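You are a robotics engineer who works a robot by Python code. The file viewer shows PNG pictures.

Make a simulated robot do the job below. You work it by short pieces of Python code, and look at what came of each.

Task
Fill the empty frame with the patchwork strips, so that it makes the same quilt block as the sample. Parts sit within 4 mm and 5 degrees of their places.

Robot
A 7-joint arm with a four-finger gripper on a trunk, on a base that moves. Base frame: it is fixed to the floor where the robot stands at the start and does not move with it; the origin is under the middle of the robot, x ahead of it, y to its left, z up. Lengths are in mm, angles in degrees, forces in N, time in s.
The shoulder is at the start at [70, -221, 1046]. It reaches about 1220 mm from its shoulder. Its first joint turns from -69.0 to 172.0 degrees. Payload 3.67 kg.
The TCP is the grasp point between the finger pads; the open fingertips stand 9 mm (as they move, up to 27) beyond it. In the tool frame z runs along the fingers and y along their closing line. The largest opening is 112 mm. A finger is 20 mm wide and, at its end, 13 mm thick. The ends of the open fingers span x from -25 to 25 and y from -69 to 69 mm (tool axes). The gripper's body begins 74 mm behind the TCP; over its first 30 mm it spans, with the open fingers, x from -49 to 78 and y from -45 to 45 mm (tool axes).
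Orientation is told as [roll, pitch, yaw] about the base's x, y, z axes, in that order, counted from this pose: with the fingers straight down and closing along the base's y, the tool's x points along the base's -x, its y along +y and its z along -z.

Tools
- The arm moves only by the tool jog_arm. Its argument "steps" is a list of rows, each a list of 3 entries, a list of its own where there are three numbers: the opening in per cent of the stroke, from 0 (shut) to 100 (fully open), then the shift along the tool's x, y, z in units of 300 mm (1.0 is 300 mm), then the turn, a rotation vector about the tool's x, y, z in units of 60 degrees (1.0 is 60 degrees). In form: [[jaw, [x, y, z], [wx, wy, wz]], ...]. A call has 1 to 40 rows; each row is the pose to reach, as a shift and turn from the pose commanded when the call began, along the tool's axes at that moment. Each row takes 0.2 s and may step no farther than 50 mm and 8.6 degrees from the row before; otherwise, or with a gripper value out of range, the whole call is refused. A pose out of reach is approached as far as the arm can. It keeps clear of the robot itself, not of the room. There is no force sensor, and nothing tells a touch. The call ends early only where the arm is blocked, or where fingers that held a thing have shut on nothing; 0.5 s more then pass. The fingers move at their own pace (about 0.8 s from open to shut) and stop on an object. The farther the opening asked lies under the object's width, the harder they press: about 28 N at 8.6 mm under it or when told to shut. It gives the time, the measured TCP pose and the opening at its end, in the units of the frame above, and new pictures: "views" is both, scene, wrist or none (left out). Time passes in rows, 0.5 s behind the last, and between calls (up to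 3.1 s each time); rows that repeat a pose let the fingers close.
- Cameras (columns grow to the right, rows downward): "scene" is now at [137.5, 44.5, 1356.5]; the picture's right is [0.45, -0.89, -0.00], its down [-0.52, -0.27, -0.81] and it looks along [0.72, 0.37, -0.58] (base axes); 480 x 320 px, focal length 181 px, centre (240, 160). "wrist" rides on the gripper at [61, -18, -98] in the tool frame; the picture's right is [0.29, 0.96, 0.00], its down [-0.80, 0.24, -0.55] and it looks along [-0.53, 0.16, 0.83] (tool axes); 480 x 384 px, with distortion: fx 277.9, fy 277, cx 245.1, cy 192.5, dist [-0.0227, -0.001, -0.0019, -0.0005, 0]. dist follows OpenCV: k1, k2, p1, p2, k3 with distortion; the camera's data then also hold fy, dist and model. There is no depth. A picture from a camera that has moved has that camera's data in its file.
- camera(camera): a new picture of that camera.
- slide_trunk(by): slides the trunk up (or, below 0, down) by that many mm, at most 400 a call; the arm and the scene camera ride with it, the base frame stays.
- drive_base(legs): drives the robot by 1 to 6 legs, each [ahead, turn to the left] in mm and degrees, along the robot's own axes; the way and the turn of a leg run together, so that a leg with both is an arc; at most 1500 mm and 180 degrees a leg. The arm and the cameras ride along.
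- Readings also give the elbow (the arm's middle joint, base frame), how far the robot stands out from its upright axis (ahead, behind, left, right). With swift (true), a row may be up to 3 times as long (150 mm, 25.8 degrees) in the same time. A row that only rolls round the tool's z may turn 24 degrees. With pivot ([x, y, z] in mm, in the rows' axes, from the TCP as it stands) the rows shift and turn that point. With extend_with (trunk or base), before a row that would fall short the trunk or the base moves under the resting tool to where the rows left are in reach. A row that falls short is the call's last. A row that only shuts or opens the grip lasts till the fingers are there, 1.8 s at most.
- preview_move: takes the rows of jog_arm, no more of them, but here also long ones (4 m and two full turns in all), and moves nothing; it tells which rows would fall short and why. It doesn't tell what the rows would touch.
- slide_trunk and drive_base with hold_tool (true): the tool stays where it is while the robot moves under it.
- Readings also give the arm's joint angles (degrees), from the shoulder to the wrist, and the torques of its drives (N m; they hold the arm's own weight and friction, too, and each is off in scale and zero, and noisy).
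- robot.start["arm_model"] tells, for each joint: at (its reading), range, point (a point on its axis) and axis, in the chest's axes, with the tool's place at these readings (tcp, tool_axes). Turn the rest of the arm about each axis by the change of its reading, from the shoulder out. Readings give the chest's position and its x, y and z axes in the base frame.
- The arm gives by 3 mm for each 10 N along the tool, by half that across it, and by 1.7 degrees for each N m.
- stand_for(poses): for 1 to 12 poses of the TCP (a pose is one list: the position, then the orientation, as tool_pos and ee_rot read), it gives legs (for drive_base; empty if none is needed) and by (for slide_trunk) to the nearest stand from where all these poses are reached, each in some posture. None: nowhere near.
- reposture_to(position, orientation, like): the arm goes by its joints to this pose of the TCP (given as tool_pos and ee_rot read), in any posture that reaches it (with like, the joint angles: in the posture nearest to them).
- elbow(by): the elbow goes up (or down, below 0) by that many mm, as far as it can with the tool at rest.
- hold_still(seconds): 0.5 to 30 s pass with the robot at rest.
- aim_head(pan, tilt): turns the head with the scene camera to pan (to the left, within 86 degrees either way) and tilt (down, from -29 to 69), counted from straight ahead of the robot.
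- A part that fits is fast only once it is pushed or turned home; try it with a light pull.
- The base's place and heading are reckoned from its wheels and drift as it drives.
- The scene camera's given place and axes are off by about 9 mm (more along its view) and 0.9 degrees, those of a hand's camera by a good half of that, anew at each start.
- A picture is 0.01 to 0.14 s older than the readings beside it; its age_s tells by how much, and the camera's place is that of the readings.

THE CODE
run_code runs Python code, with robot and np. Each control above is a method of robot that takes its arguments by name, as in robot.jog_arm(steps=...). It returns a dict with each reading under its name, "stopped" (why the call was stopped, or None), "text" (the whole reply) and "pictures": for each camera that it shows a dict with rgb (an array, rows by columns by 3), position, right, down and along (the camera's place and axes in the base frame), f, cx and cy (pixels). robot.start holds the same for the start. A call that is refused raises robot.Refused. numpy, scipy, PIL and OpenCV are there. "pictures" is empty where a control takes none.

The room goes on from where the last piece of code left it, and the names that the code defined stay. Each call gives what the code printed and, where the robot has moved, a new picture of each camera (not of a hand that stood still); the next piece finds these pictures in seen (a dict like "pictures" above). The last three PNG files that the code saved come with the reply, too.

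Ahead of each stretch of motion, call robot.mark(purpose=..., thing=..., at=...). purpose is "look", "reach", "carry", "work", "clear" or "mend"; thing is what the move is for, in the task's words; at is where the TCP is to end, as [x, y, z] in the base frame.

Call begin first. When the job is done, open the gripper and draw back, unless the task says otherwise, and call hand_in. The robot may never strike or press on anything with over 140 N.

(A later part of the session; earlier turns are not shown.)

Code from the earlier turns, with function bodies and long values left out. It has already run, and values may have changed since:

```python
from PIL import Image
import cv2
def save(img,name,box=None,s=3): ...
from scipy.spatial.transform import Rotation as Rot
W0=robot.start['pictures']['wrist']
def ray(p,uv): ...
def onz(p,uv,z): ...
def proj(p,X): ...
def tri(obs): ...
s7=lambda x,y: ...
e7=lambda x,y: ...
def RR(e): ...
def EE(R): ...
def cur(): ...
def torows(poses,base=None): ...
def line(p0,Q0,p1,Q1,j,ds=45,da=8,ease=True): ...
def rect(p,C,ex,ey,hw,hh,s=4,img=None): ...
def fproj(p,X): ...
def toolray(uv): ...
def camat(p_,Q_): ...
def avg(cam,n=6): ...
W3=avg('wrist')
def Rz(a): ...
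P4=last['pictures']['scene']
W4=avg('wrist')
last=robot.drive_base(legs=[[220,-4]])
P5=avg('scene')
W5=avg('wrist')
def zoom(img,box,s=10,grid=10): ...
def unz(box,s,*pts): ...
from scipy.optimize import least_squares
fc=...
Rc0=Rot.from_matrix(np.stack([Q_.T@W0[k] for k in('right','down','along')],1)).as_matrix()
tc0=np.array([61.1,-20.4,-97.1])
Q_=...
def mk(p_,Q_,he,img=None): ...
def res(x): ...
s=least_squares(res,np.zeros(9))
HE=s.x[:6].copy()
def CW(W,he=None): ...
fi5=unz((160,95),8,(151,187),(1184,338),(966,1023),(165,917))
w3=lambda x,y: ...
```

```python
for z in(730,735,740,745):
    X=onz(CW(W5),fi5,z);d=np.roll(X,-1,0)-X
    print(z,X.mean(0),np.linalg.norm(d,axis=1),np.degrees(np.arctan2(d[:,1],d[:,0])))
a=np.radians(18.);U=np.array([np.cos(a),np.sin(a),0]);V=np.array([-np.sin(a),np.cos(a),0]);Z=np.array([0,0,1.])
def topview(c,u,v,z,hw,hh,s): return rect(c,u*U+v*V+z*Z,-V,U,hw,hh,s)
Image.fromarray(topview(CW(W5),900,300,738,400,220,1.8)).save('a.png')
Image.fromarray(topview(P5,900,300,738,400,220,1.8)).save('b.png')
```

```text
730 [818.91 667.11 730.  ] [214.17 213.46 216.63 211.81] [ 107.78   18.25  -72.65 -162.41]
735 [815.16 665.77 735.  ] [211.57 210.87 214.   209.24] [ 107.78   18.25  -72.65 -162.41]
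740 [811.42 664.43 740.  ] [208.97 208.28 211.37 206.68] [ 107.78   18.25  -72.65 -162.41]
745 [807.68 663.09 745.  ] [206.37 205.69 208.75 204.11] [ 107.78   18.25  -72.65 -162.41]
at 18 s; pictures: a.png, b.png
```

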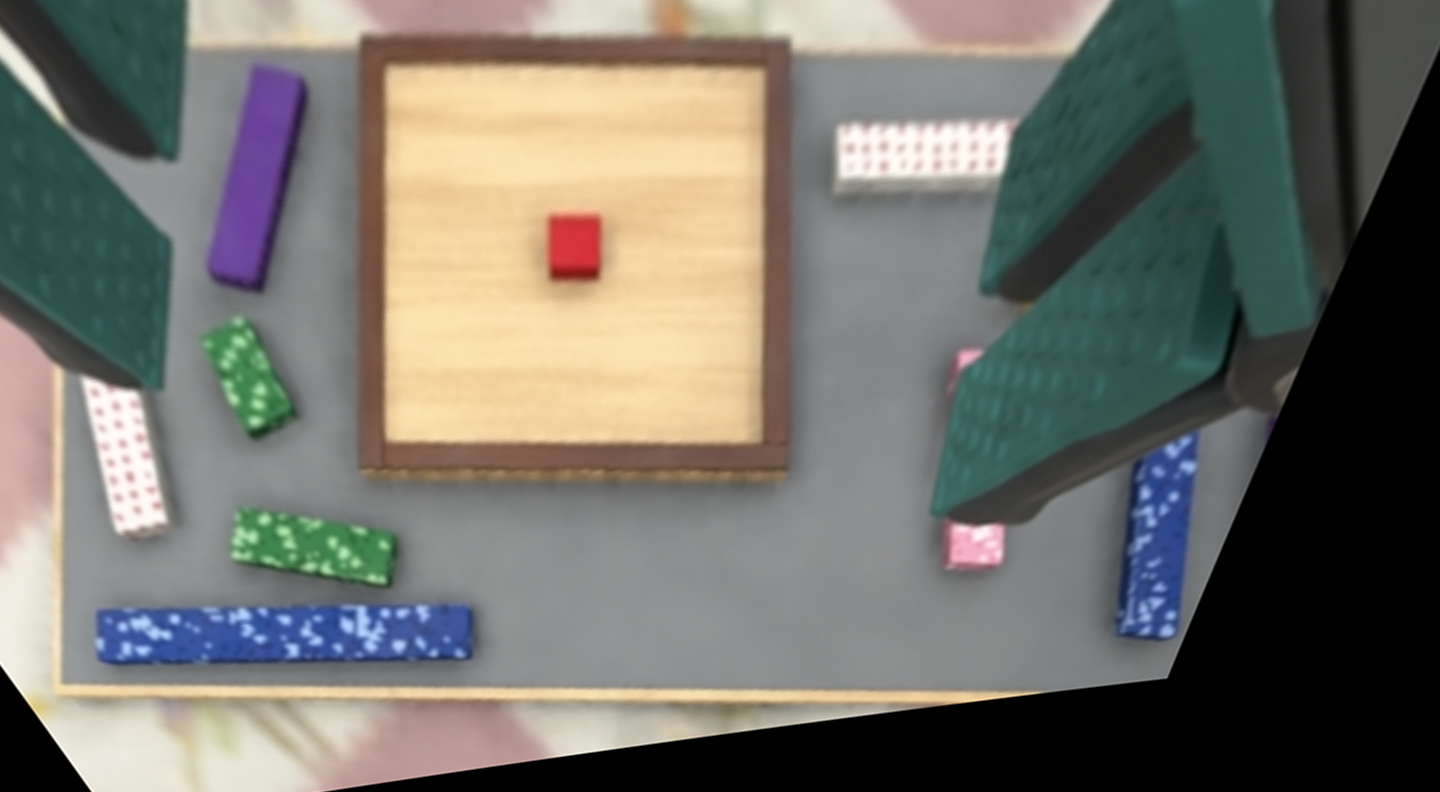

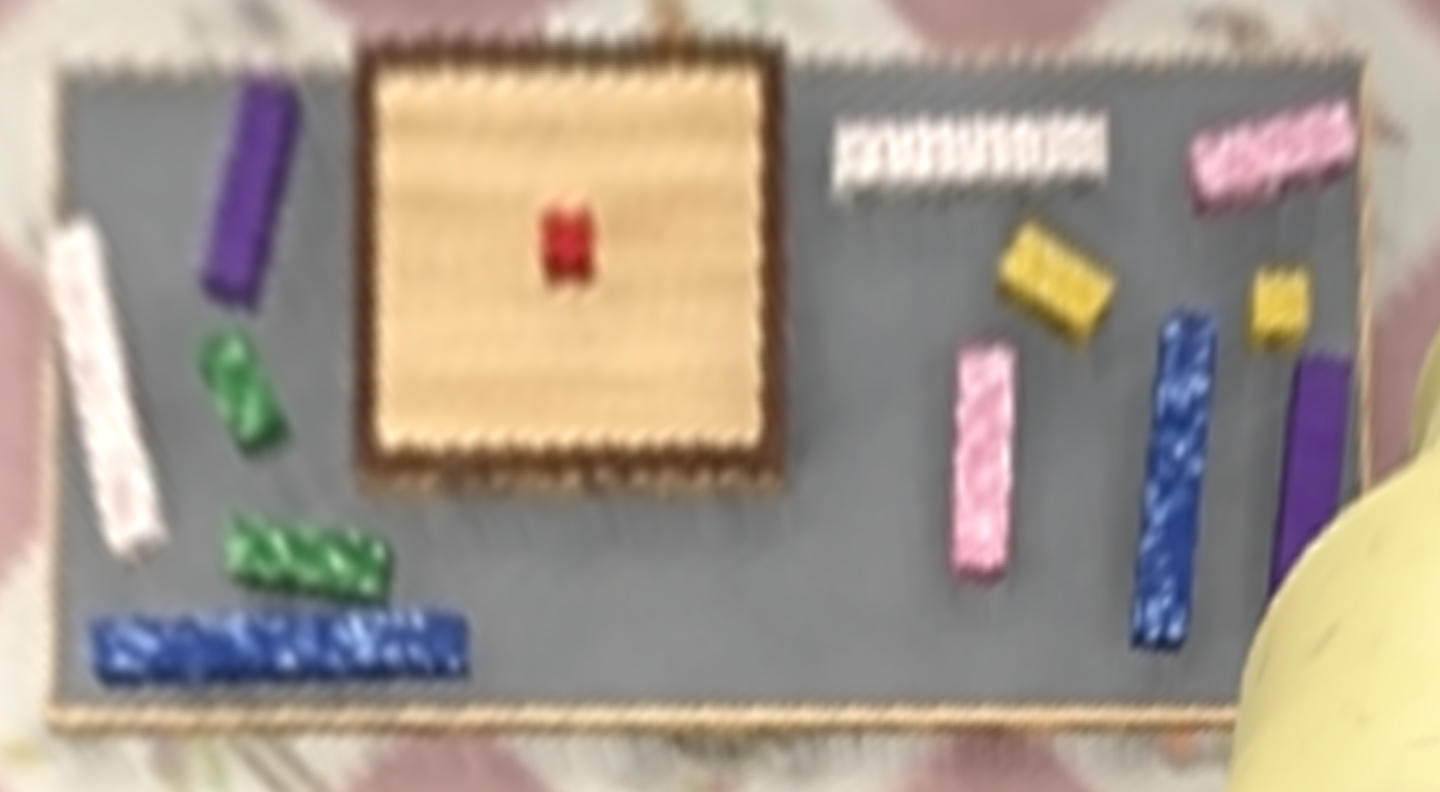

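```python
def fuse(W):
    Qc=np.stack([W[k] for k in('right','down','along')],1)@Rc0.T
    Q=Rot.from_matrix([Qc,RR(W['er'])]).mean().as_matrix()
    return (W['tp']+W['position']-Q@np.array([61.3,-20.2,-98.]))/2,Q
CMD=fuse(W5);W5['cmd']=CMD
LOG=[]
def go(poses,views='none'):
    global last,CMD
    last=robot.jog_arm(steps=torows(poses,CMD),views=views)
    if last['stopped'] or 'short' in last['text']:
        print('!!',last['text']);CMD=cur();raise RuntimeError('stopped')
    CMD=(np.array(poses[-1][0],float),poses[-1][1]);LOG.append((CMD,last))
    print('t',last['time_s'],'cmd',CMD[0],EE(CMD[1]),'err',np.array(last['tool_pos'])-CMD[0],np.array(last['ee_rot'])-EE(CMD[1]),'op',last['opening'],'q',last['joint angles'],'elb',last['elbow'])
def uvz(u,v,z): return u*U+v*V+z*Z
def toU(X): X=np.array(X);return np.stack([X@U,X@V,X@Z],-1)
def QY(a): return RR([0,0,18+a])
VIEWS=[W5]
def snap(n=6):
    W=avg('wrist',n);W['cmd']=CMD;VIEWS.append(W);return W
path=line(*CMD,uvz(955,-11,890),QY(0),42)
print(robot.preview_move(steps=torows(path+[(uvz(966,-11,755),QY(0),42)],CMD))['text'])
```

```text
every row is in reach
at 18 s; pictures: scene, wrist
```

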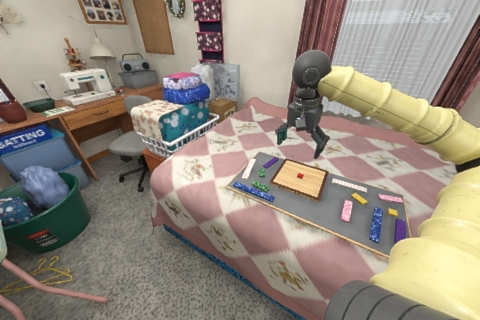

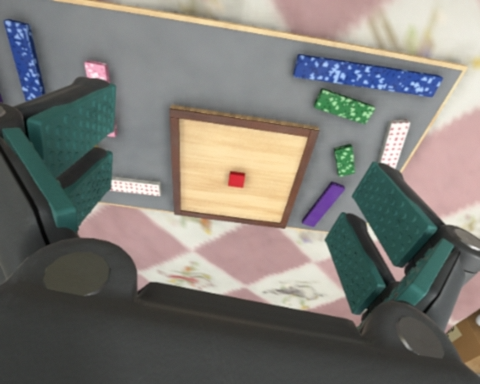

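```python
robot.mark(purpose="reach",thing="small yellow patchwork strip",at=uvz(966,-11,760).round().tolist())
k=int(len(path)*0.62)
go([(p,Q,112) for p,Q,j in path[:k]]);W6=snap()
go(path[k:]);W7=snap()
save(W6['rgb'],'a.png',None,3);save(W7['rgb'],'b.png',None,3)
```

```text
t 22.7 cmd [777.53 406.68 955.6 ] [-0.09 -3.33 14.3 ] err [-5.03 -0.88  2.9 ] [ 0.09 -0.27  0.  ] op 112.0 q [109.0, 115.6, 95.5, 124.1, 92.4, 112.3, -107.6] elb [705.9, -37.1, 983.4]
t 24.1 cmd [911.66 284.65 890.  ] [ 0.  0. 18.] err [ 1.14 -0.45  0.7 ] [ 0.2  0.  -0. ] op 41.6 q [101.9, 125.3, 94.7, 109.9, 87.6, 105.5, -135.3] elb [653.2, -110.5, 995.1]
at 24 s; pictures: scene, wrist, a.png, b.png
```

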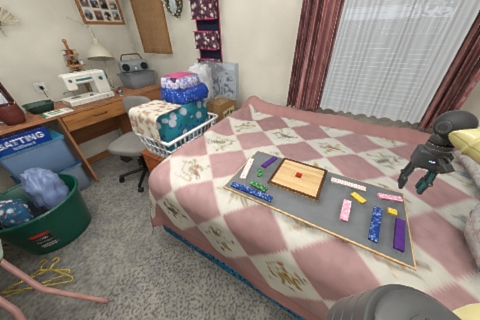

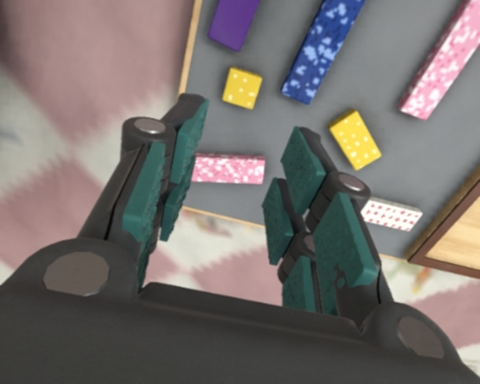

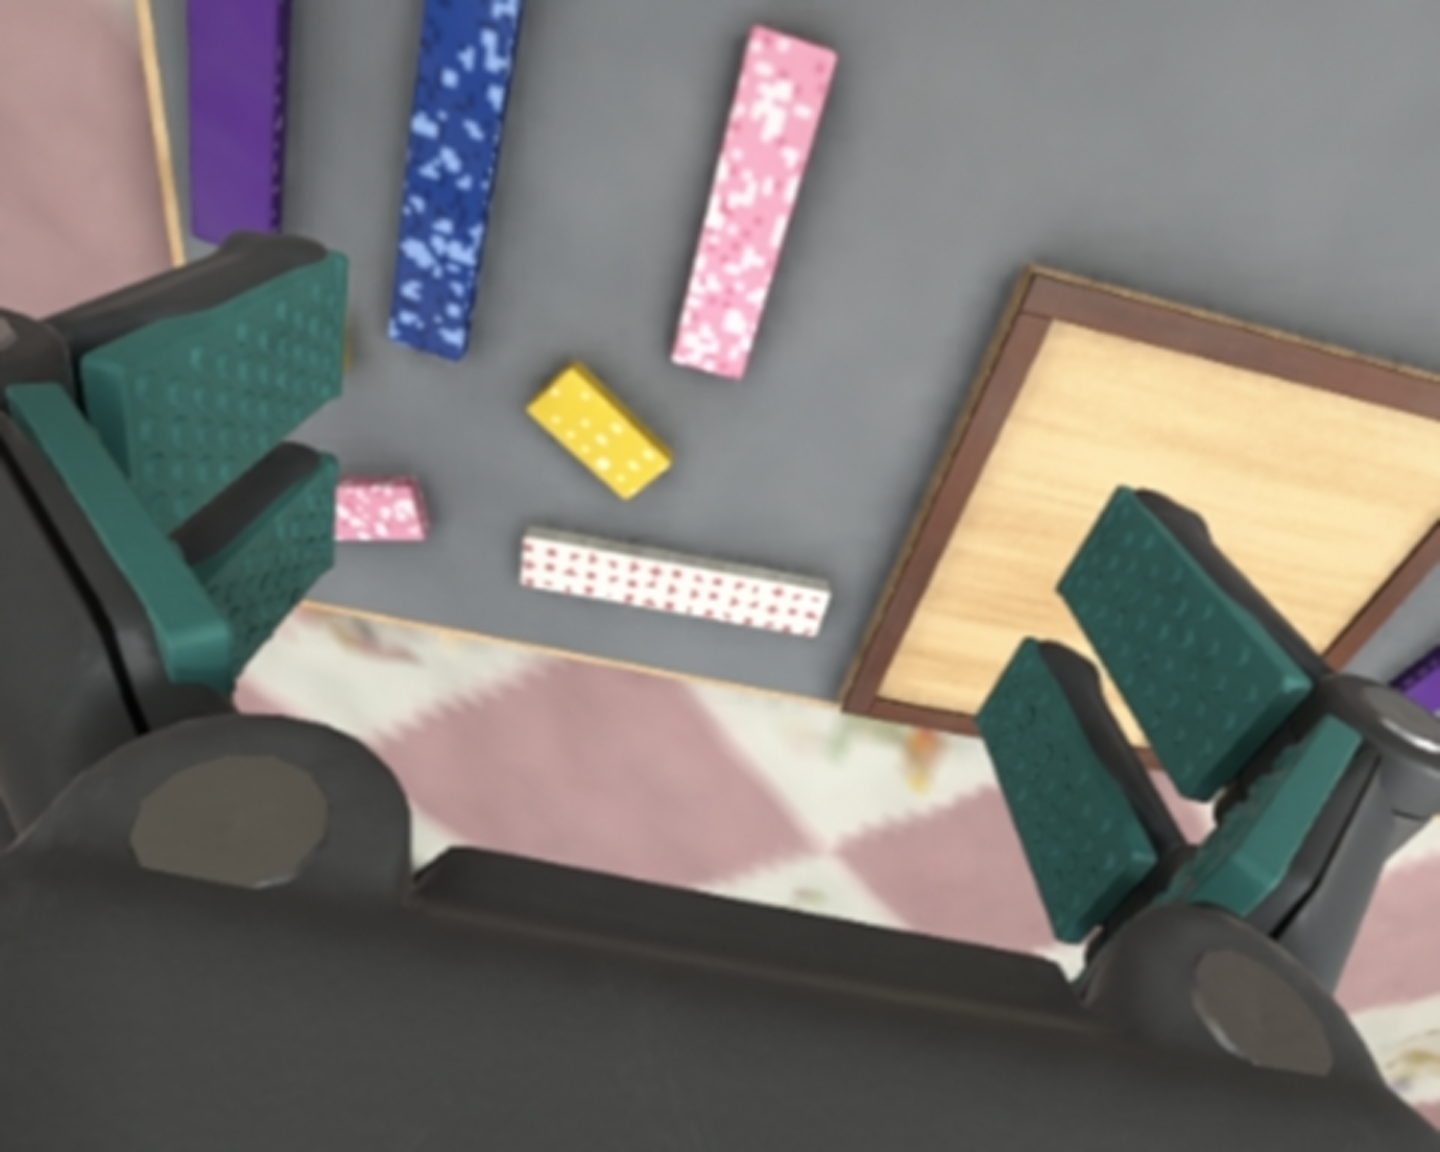

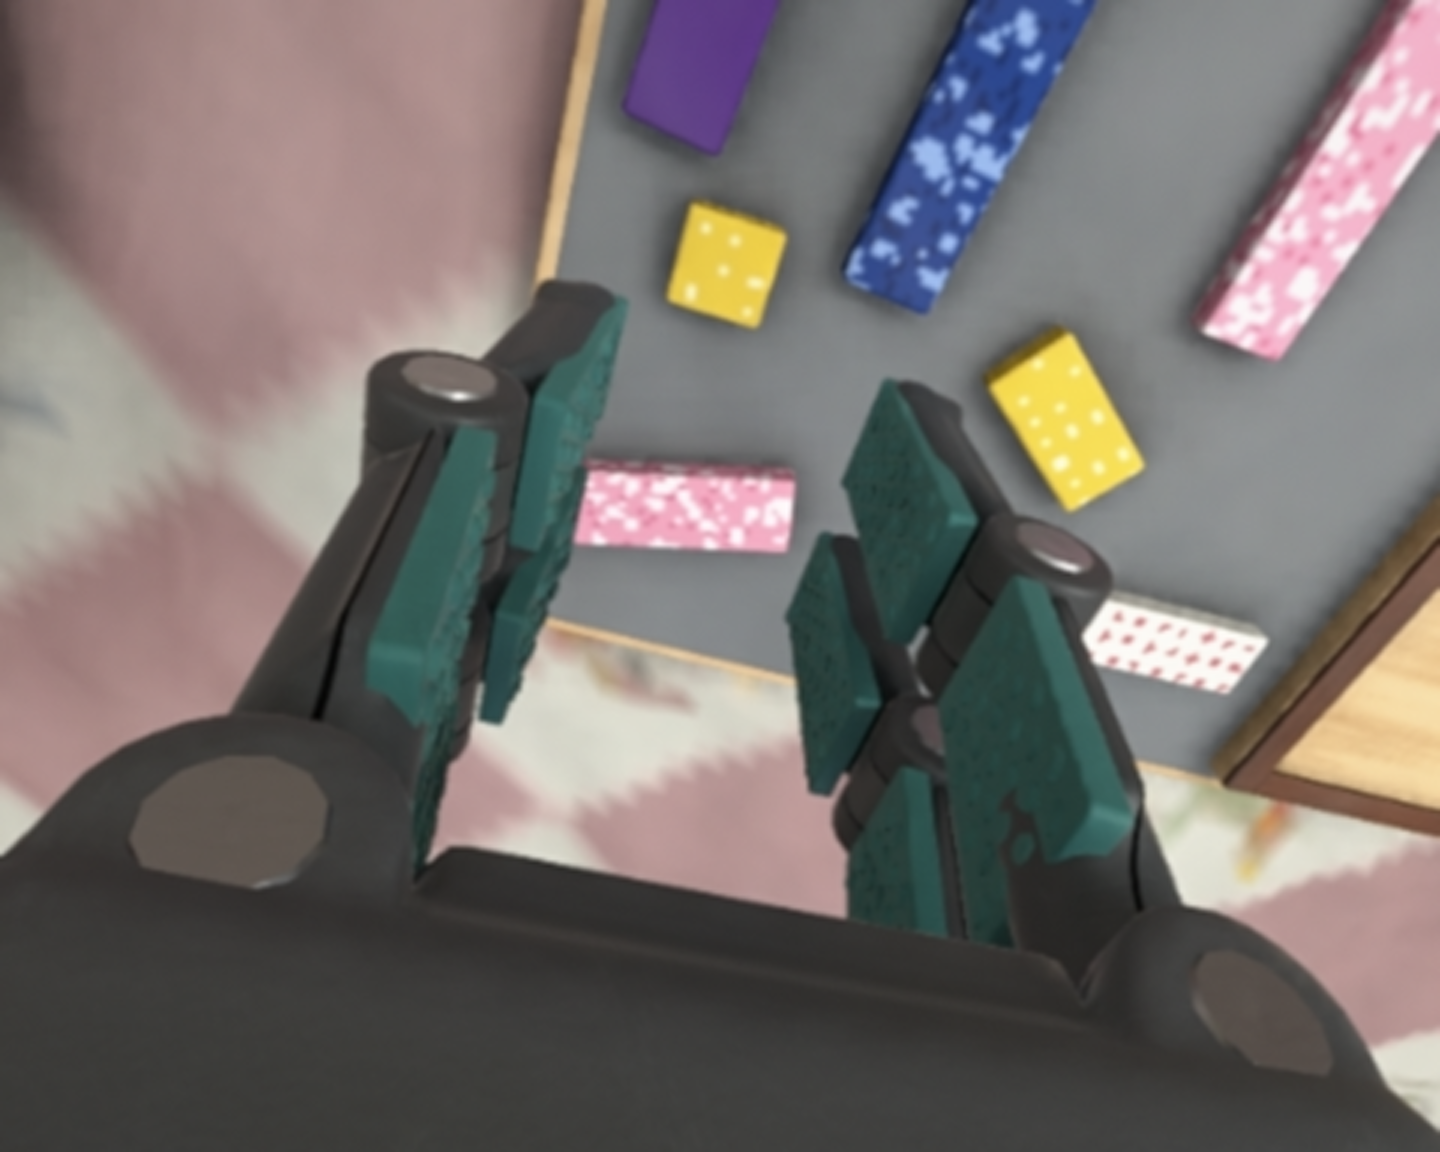

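```python
rr=robot.camera(camera='wrist');print(rr.keys(),rr['pictures']['wrist']['position'],W7['position'],W6['position'])
from scipy import ndimage as ndi
def gmask(W):
    im=cv2.GaussianBlur(W['f32'],(0,0),1);r,g,b=im[...,0],im[...,1],im[...,2]
    teal=(g>r*1.25)&(b>g*.78)&(b<g*1.08)
    dark=(im.max(2)<82)&(im.max(2)-im.min(2)<16)
    m=ndi.binary_closing(np.pad(teal|dark,4,'edge'),iterations=2)
    m=ndi.binary_opening(m,iterations=2)[4:-4,4:-4]
    m[300:]=True
    l,n=ndi.label(m);sz=np.bincount(l.ravel());sz[0]=0
    m=ndi.binary_fill_holes(sz[l]>500)
    return ndi.binary_dilation(m,iterations=4)
N=dict(Y1=1,Y2=2,G2=2,G3=3,P3=3,P4=4,U4=4,U5=5,W5=5,W6=6,B6=6,B7=7,R=1)
PC={k:np.array(v,float) for k,v in dict(Y1=(953,-11,0),Y2=(967,113,54),G2=(912,562,25),G3=(816,525,81),P3=(1037,-7,105),P4=(867,154,-2),U4=(1023,557,-13),U5=(848,-29,-6),W5=(1038,161,90),W6=(909,642,12),B6=(854,49,-5),B7=(769,542,90)).items()}
def d2(a): a=np.radians(a);return np.cos(a)*U+np.sin(a)*V
def corners(q,L,Wd,z):
    c=uvz(q[0],q[1],z);e=d2(q[2]);f=d2(q[2]+90)
    return np.array([c+e*L/2-f*Wd/2,c+e*L/2+f*Wd/2,c-e*L/2+f*Wd/2,c-e*L/2-f*Wd/2])
def CC(W): return mk(*W.get('pose',W['cmd']),HE,W['rgb'])
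for a,b in (((526,409),(989,389)),((626,501),(1070,513)),((671,464),(1146,465)),((671,362),(1199,336)),((741,381),(1277,362)),((816,636),(1230,694)),((875,698),(1276,770))):
    X,e=tri([(CC(W6),w3(*a)),(CC(W7),w3(*b))]);print(toU(X),e)
for a,b in((fi5[0],w3(1054,317)),(fi5[3],w3(875,698))):
    X,e=tri([(CC(W5),a),(CC(W6),b)]);print(toU(X),e)
for W in VIEWS: W['mask']=gmask(W)
save(np.hstack([W['rgb']//(1+2*W['mask'][...,None]).astype(np.uint8) for W in VIEWS]),'a.png',None,1)
Image.fromarray(zoom(W7['rgb'],(140,80,340,280),6)).save('b.png')
```

```text
dict_keys(['stopped', 'text', 'taken', 'pictures']) [860.4 245.4 989.1] [860.4 245.4 989.1] [ 712.2  370.8 1052.5]
[961.64  78.25 738.04] [array([-0.2, -0.7]), array([0., 1.])]
[994.26 125.22 739.3 ] [array([-0.1, -1.1]), array([0. , 1.4])]
[970.81 140.93 739.2 ] [array([-0.2, -1.5]), array([0.1, 1.9])]
[927.03 132.74 738.33] [array([-0.2, -1. ]), array([0. , 1.3])]
[927.26 161.2  738.98] [array([-0.3, -1.6]), array([0., 2.])]
[1048.38  228.32  740.46] [array([-0. , -0.6]), array([0. , 0.8])]
[1075.91  267.58  746.48] [array([-0. , -0.8]), array([0.1, 0.9])]
[877.1  274.38 732.29] [array([0., 0.]), array([-0., -0.])]
[1087.94  273.23  733.45] [array([0. , 0.5]), array([ 0. , -0.7])]
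at 24 s; pictures: a.png, b.png
```

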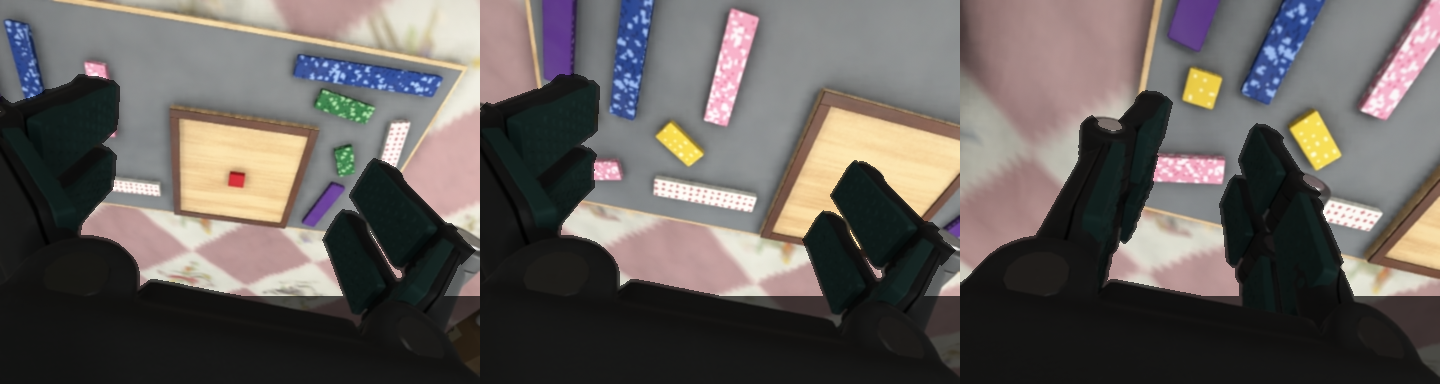

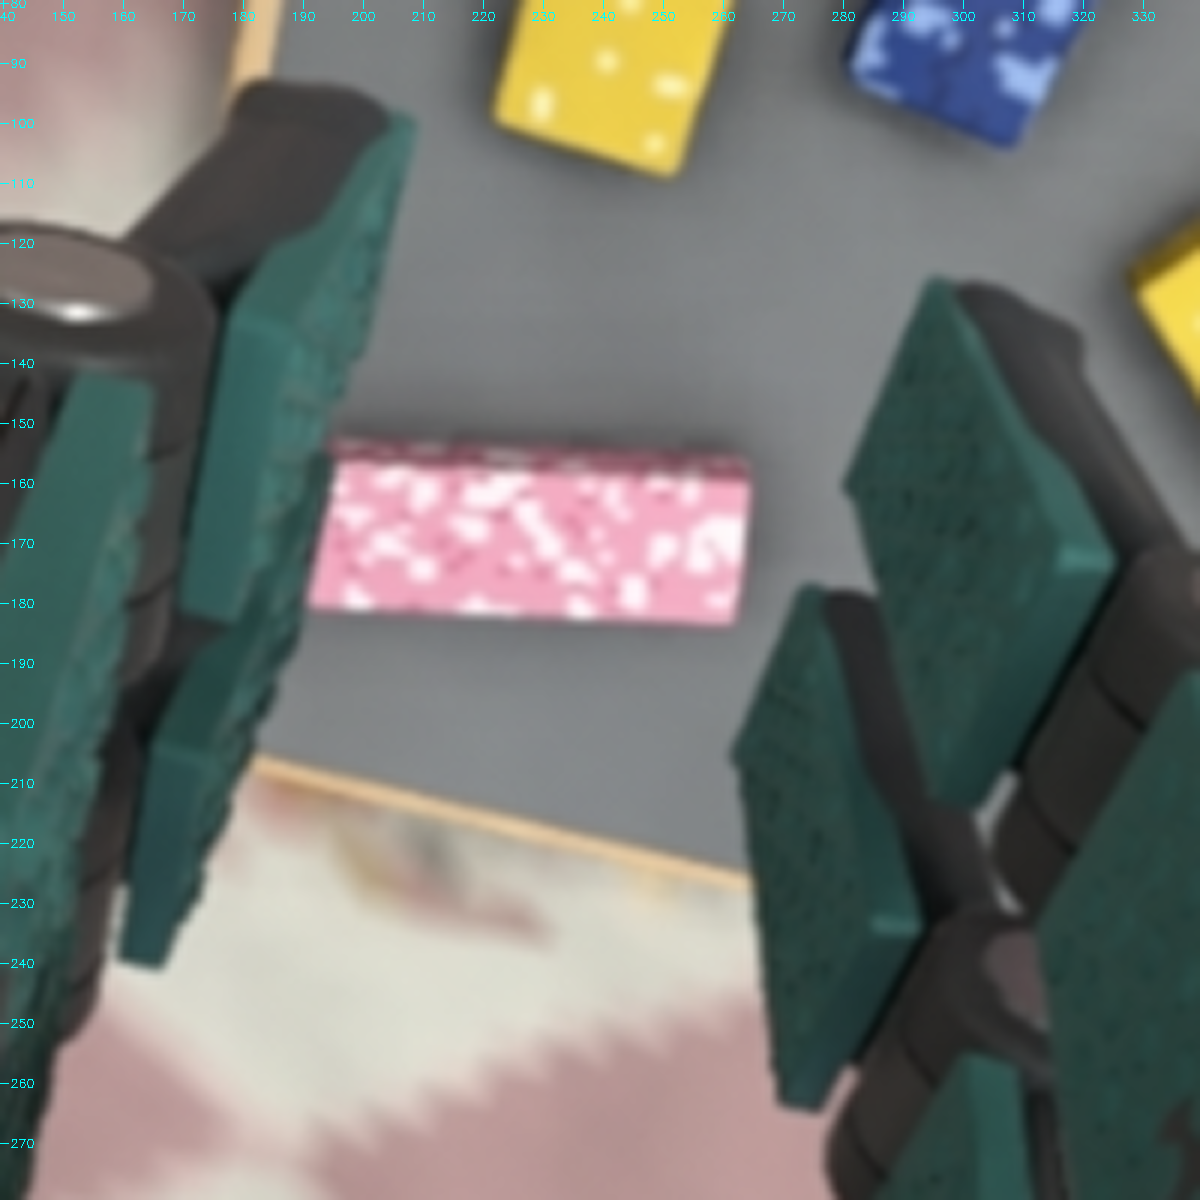

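```python
# model state
G=dict(he=HE.copy(),zb=np.array([724.]),T=np.array([10.]),w=np.array([30.]),c=np.array([1.]),F=np.array([982,380,0.]),zf=np.array([732.]),rh=np.array([2.]),Fi=np.array([211.]),Fo=np.array([239.]),tilt=np.zeros(2),b=np.zeros(1))
PRI=dict(zb=(724,20),T=(10,3),w=(30,.5),c=(1,1),zf=(732,20),rh=(2,2),Fi=(211,5),Fo=(239,5),tilt=(0,.25),b=(0,.3))
for k,v in PC.items(): G[k+'@0']=v.copy()
STATE={k:k+'@0' for k in PC}
PIV=uvz(950,300,735)
def reg(W):
    W['id']='v%d'%[i for i,x in enumerate(VIEWS) if x is W][0];G[W['id']]=np.zeros(6);W['state']=dict(STATE);W['mask']=gmask(W)
for W in VIEWS: reg(W)
def tpose(W,g):
    x=g[W['id']];p,Q=W['cmd'];Tl=Rot.from_rotvec([*g['tilt'],0],degrees=True).as_matrix()
    return PIV+Tl@(p+x[:3]-PIV),Tl@Rot.from_rotvec(x[3:],degrees=True).as_matrix()@Q
def CC(W,g=None):
    g=G if g is None else g
    return mk(*tpose(W,g),g['he'],W['rgb'])
def geom(key,g):
    if key=='Fi': q,L,Wd,zt,zl=g['F'],g['Fi'][0],g['Fi'][0],g['zf'][0]+g['rh'][0],g['zf'][0]
    elif key=='Fo': q,L,Wd,zt,zl=g['F'],g['Fo'][0],g['Fo'][0],g['zf'][0]+g['rh'][0],g['zb'][0]
    else:
        nm=key.split('@')[0];q=g['F'] if key=='R' else g[key]
        zl=g['zb'][0] if key.endswith('@0') else g['zf'][0];zt=zl+g['T'][0]
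        L=N[nm]*g['w'][0]-g['c'][0];Wd=g['w'][0]-g['c'][0]
    return np.vstack([corners(q,L,Wd,zt),corners(q,L,Wd,zl)])
def hits(o,X,B,pad=0):
    c=B.mean(0);ax=np.array([B[0]-B[3],B[1]-B[0],B[0]-B[4]]);h=np.linalg.norm(ax,axis=1);ax=ax/h[:,None];h=h/2+np.array([pad,pad,min(pad,.5)])
    o2=ax@(o-c);d=(X-o)@ax.T;d[np.abs(d)<1e-9]=1e-9
    t1=(-h-o2)/d;t2=(h-o2)/d
    lo=np.minimum(t1,t2).max(1);hi=np.maximum(t1,t2).min(1)
    return (lo<hi)&(lo<1)
def profile(W,uv,nr,R):
    s=np.arange(-R-1.5,R+1.51,.25);tg=np.c_[-nr[:,1],nr[:,0]];out=0
    for o in(-1,0,1):
        P=uv[:,None]+o*tg[:,None]+s[None,:,None]*nr[:,None]
        out=out+cv2.remap(W['f32'],P[...,0].astype(np.float32),P[...,1].astype(np.float32),cv2.INTER_CUBIC)/3
    return s,out
def findedge(W,uv,nr,R,thr=14):
    s,pr=profile(W,uv,nr,R);d=pr[:,6:]-pr[:,:-6];sc=s[3:-3];gm=np.linalg.norm(d,axis=2)
    i=np.argmax(gm*np.exp(-.5*(sc/R)**2),1);ar=np.arange(len(uv))
    for _ in range(6):
        i=np.clip(i,1,len(sc)-2);i=i+np.argmax(np.c_[gm[ar,i-1],gm[ar,i],gm[ar,i+1]],1)-1
    ok=(i>1)&(i<len(sc)-2)&(gm[ar,i]>thr);i=np.clip(i,2,len(sc)-3)
    a,b,c=gm[ar,i-2],gm[ar,i],gm[ar,i+2];off=sc[i]+.5*np.clip(.5*(a-c)/(a-2*b+c-1e-6),-1,1)
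    return uv+nr*off[:,None],ok,np.clip(d[ar,i].mean(1)/60,-1,1)
def measure(W,R=3,keys=None):
    c=CC(W);o=c['position'];out=[]
    ks=list(W['state'].values())+([] if 'R' in W['state'] else ['R']);boxes={k:geom(k,G) for k in ks}
    for key in (keys or ks+['Fi','Fo']):
        B=geom(key,G)
        for i in range(4):
            j=(i+1)%4;m=(B[i]+B[j])/2;n=m-B[:4].mean(0);n/=np.linalg.norm(n)
            if key=='Fi': n=-n
            vis=(o-m)@n>0
            if key=='Fo' and vis: continue
            nm=key[0];L=np.linalg.norm(B[j]-B[i]);t=np.linspace(2.5/L,1-2.5/L,max(6,int(L/6)))
            for lv in ((0,4) if vis else (0,)):
                if vis and lv==0 and nm in 'FBG': continue
                if vis and lv==4 and nm in 'WPY': continue
                X=B[i+lv]+t[:,None]*(B[j+lv]-B[i+lv])
                ok=((X-o)@c['along'])>.6*np.linalg.norm(X-o,axis=1)
                uv=fproj(c,X);tg=fproj(c,X+(B[j]-B[i])/L)-uv;tg/=np.linalg.norm(tg,axis=1)[:,None];nr=np.c_[-tg[:,1],tg[:,0]]
                ok&=(uv[:,0]>5)&(uv[:,0]<474)&(uv[:,1]>5)&(uv[:,1]<378)
                if vis and nm in 'UR' : ok&=np.abs(((fproj(c,X+Z*10)-uv)*nr).sum(1))>4
                if not ok.any(): continue
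                ui=np.clip(uv.round().astype(int),0,[479,383]);ok&=~W['mask'][ui[:,1],ui[:,0]]
                for k2,B2 in boxes.items():
                    if k2!=key: ok&=~hits(o,X,B2,3)
                if key.endswith('@0'): ok&=~hits(o,X,geom('Fo',G),2)
                if ok.sum()<2: continue
                m_,ok2,sg=findedge(W,uv[ok],nr[ok],R)
                sd=.35 if (key=='Fi' or (nm in 'YR' and lv==0)) else .9 if (nm in 'BG' or lv==4 or key=='Fo') else .5
                if ok2.sum()>1: out.append((key,i+lv,j+lv,t[ok][ok2],m_[ok2],nr[ok][ok2],sg[ok2],sd))
    W['obs']=out
def vres(W,g,gc=None):
    c=CC(W,g);gc={} if gc is None else gc;Xs=[]
    for key,i,j,t,m,nr,sg,sd in W['obs']:
        if key not in gc: gc[key]=geom(key,g)
        B=gc[key];Xs.append(B[i]+t[:,None]*(B[j]-B[i]))
    if not Xs: return np.zeros(0)
    cat=lambda k:np.concatenate([o[k] for o in W['obs']])
    sd=np.concatenate([np.full(len(o[3]),o[7]) for o in W['obs']])
    r=(((cat(4)-fproj(c,np.vstack(Xs)))*cat(5)).sum(1)+g['b'][0]*cat(6))/sd
    return np.sign(r)*np.sqrt(np.log1p(r*r))
FT=np.array([[a,y*56,9] for y in(-1,1) for a in(24.96,4.87,-4.87,-24.96)],float)
def solve(Ws,keys):
    x0=np.concatenate([G[k] for k in keys]);ix=np.cumsum([0]+[len(G[k]) for k in keys])
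    def un(x):
        g=dict(G);g.update({k:x[ix[i]:ix[i+1]] for i,k in enumerate(keys)});return g
    def f(dx):
        g=un(x0+dx);gc={};r=[vres(W,g,gc) for W in Ws]
        for k in keys:
            if k in PRI: r.append((g[k]-PRI[k][0])/PRI[k][1])
            elif k[0]=='v': r.append(g[k]/np.array([.6,.6,.6,.15,.15,.15]))
            elif k=='he': r+=[(fproj(mk(np.zeros(3),np.eye(3),g[k]),FT)-fc).ravel()/.4,g[k][3:]/.5]
            else: r.append((g[k]-G[k])/5)
        return np.concatenate(r)
    s=least_squares(f,np.zeros(len(x0)),max_nfev=12,x_scale='jac');G.update({k:v.copy() for k,v in un(x0+s.x).items()})
    sd=np.sqrt(np.diag(np.linalg.pinv(s.jac.T@s.jac)));return {k:sd[ix[i]:ix[i+1]] for i,k in enumerate(keys)}
def overlay(W,name,s=3,box=(0,0,480,300),extra=()):
    im=cv2.resize(np.ascontiguousarray(W['rgb'][box[1]:box[3],box[0]:box[2]]),None,fx=s,fy=s,interpolation=cv2.INTER_CUBIC);c=CC(W)
    px=lambda uv:np.round(((uv-box[:2]+.5)*s-.5)*16).astype(np.int32)
    for B in [geom(k,G) for k in list(W['state'].values())+['R','Fi','Fo']]+list(extra):
        for i in range(4):
            X=B[i]+np.linspace(0,1,12)[:,None]*(B[(i+1)%4]-B[i]);X=X[((X-c['position'])@c['along'])>.55*np.linalg.norm(X-c['position'],axis=1)]
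            if len(X)>1: cv2.polylines(im,[px(fproj(c,X))],False,(0,255,255),1,cv2.LINE_AA,4)
    for o in W.get('obs',[]):
        for a in px(o[4]): cv2.circle(im,tuple(a.tolist()),24,(255,0,0),-1,cv2.LINE_AA,4)
    Image.fromarray(im).save(name)
def initp(k,W,a,b):
    X=toU(onz(CC(W),[w3(*a),w3(*b)],734));d=X[1]-X[0];d/=np.linalg.norm(d)
    G[k+'@0']=np.r_[(X[0]+d*(N[k]*30-1)/2)[:2],(np.degrees(np.arctan2(d[1],d[0]))+45)%180-45]
initp('Y1',W7,(711,315),(740,222));initp('Y2',W7,(1108,489),(1030,362));initp('P3',W7,(790,516),(590,508));initp('U5',W7,(670,135),(718,0))
initp('B6',W6,(424,350),(469,0));initp('P4',W6,(706,371),(795,40));initp('W5',W6,(823,613),(522,561))
for k in ('G2','G3','U4','W6','B7'): G[k+'@0'][:2]+=[3,2]
for W,nm in zip(VIEWS,'abc'): measure(W,4);overlay(W,nm+'.png')
```

```text
at 24 s; pictures: a.png, b.png, c.png
```

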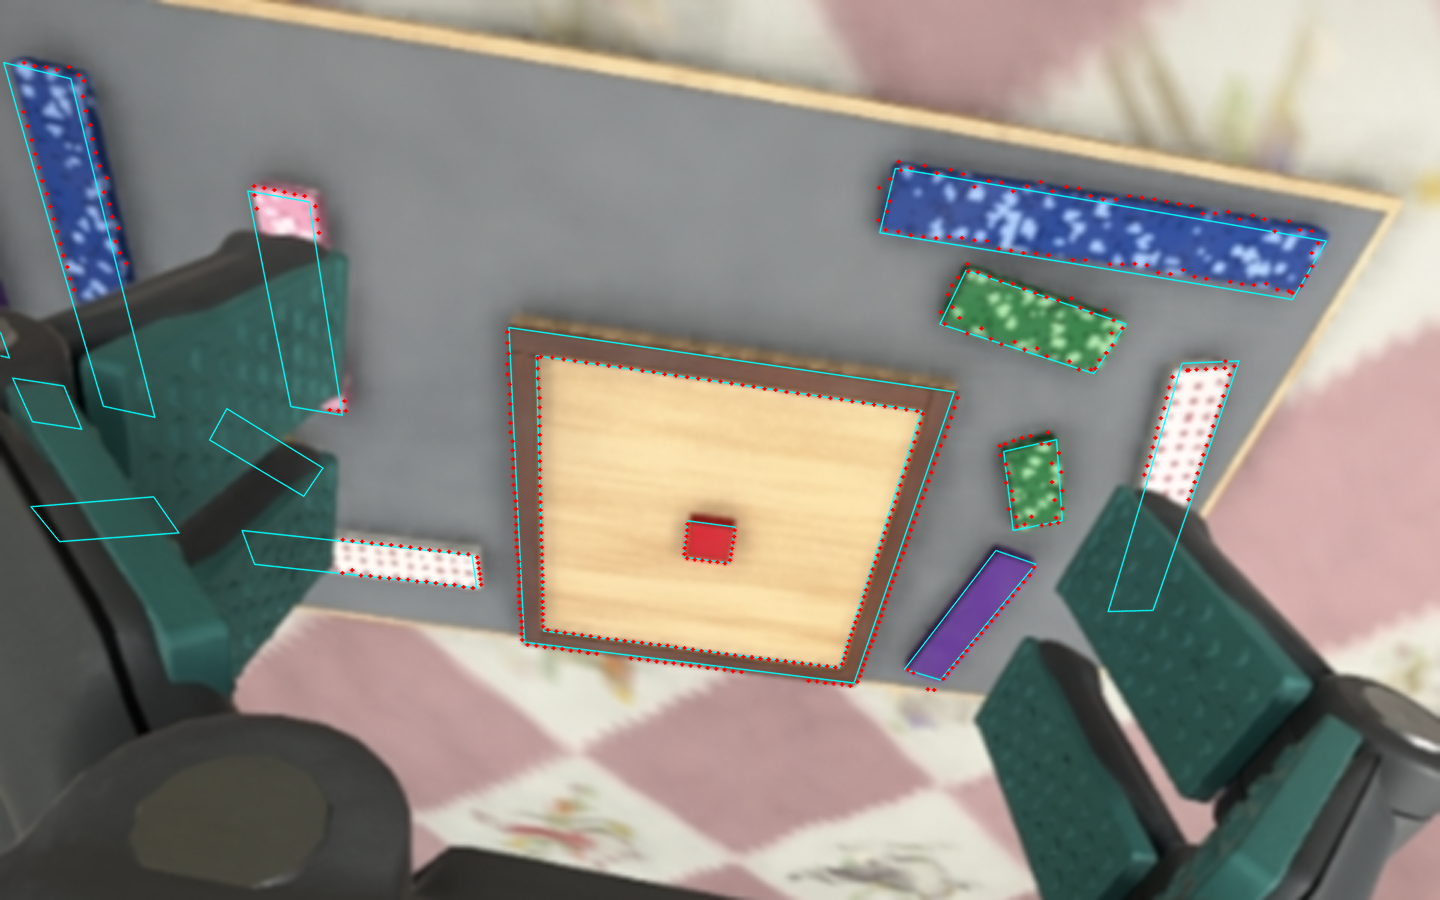

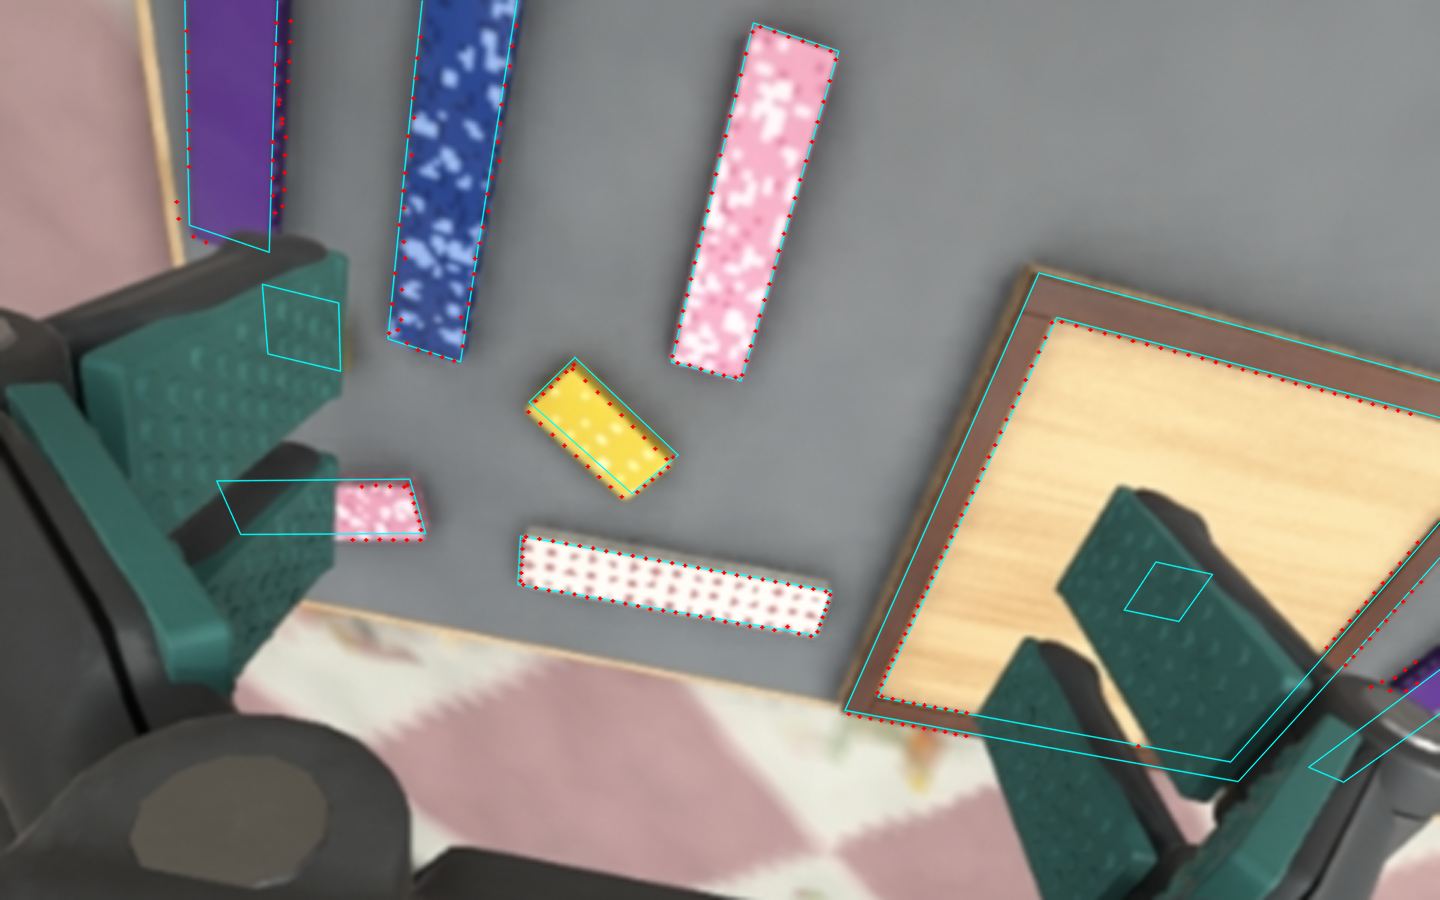

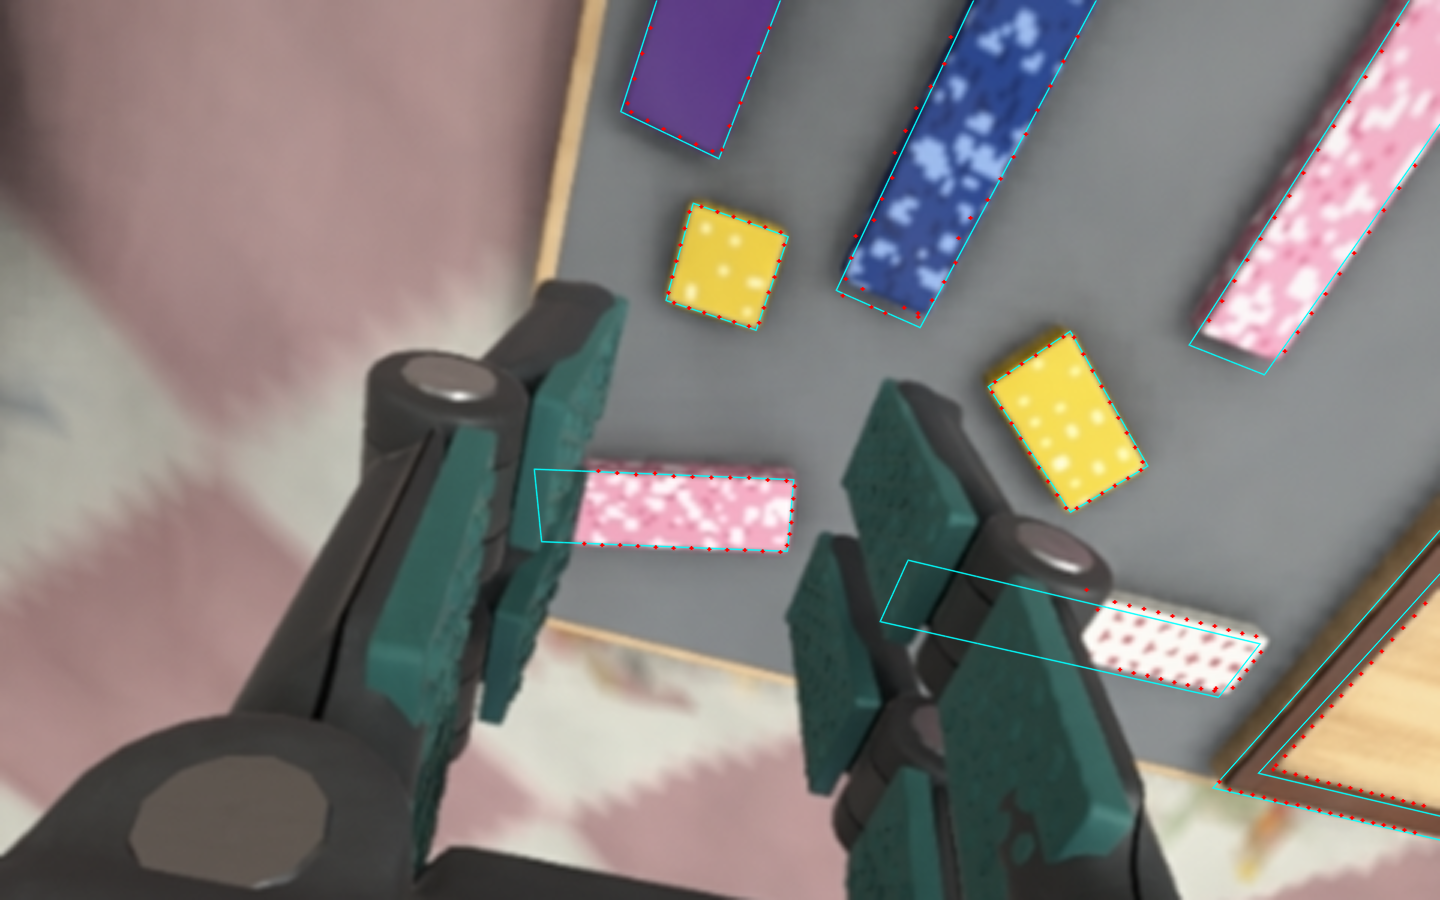

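```python
for W in VIEWS:
    W['cmd0']=W['cmd'];W['cmd']=fuse(W);print(W['cmd'][0]-W['cmd0'][0],EE(W['cmd'][1])-EE(W['cmd0'][1]))
import time;t0=time.time()
for R in(4,2.5,2):
    for W in VIEWS: measure(W,R)
    sd=solve(VIEWS,list(G))
for k in G: print(k,G[k],sd[k])
print(time.time()-t0)
for W,nm in zip(VIEWS,'abc'): overlay(W,nm+'.png')
c0=mk(np.zeros(3),np.eye(3),G['he'])
def onx(c,uv,x):
    d=ray(c,uv);t=(np.array(x)-c['position'][0])/d[:,0];return c['position']+d*t[:,None]
print(onx(c0,unz((140,80),6,(419,115),(930,272),(841,485),(802,580),(729,755)),[24.96,24.96,4.87,-4.87,-24.96]))
```

```text
[0. 0. 0.] [0. 0. 0.]
[-5.09 -0.27  2.9 ] [ 0.09 -0.23  0.02]
[ 0.89 -0.61  0.92] [ 0.22  0.04 -0.01]
he [ 1.08  6.43 -5.61  0.57  0.31 -0.09] [0.32 0.34 0.23 0.12 0.16 0.07]
zb [724.9] [0.99]
T [9.85] [0.39]
w [29.9] [0.08]
c [1.1] [0.12]
F [978.66 378.47  -0.32] [0.83 0.67 0.1 ]
zf [736.25] [0.95]
rh [2.54] [0.39]
Fi [210.25] [0.49]
Fo [240.19] [0.64]
tilt [ 0.01 -0.03] [0.14 0.13]
b [0.15] [0.05]
Y1@0 [951.02 -13.7   -0.33] [0.7  0.61 0.47]
Y2@0 [966.9  110.1   54.52] [0.69 0.54 0.23]
G2@0 [913.77 562.94  26.83] [1.11 1.03 1.31]
G3@0 [818.13 524.92  81.64] [0.92 0.96 0.79]
P3@0 [1036.85  -10.62  104.02] [0.83 0.67 0.35]
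P4@0 [867.   150.83  -2.46] [0.66 0.52 0.15]
U4@0 [1026.2   557.38  -13.36] [1.27 1.01 0.48]
U5@0 [846.85 -29.05  -7.01] [0.69 0.66 0.27]
W5@0 [1039.61  156.57   91.25] [0.79 0.61 0.18]
W6@0 [915.57 640.03  12.26] [1.07 1.16 0.44]
B6@0 [856.85  44.6   -6.12] [0.7  0.57 0.23]
B7@0 [769.09 542.04  90.68] [0.87 0.96 0.18]
v0 [-0.13 -0.15  0.13  0.   -0.06 -0.  ] [0.53 0.54 0.53 0.1  0.1  0.09]
v1 [ 0.04  0.06 -0.23  0.03  0.04 -0.03] [0.42 0.4  0.42 0.09 0.1  0.08]
v2 [ 0.1   0.09  0.1  -0.06  0.02 -0.06] [0.5  0.5  0.5  0.1  0.11 0.09]
4.840988397598267
[[ 24.96 -20.93  26.77]
 [ 24.96  20.84  26.31]
 [  4.87  20.92  26.89]
 [ -4.87  20.86  26.58]
 [-24.96  20.75  26.36]]
at 24 s; pictures: a.png, b.png, c.png
```

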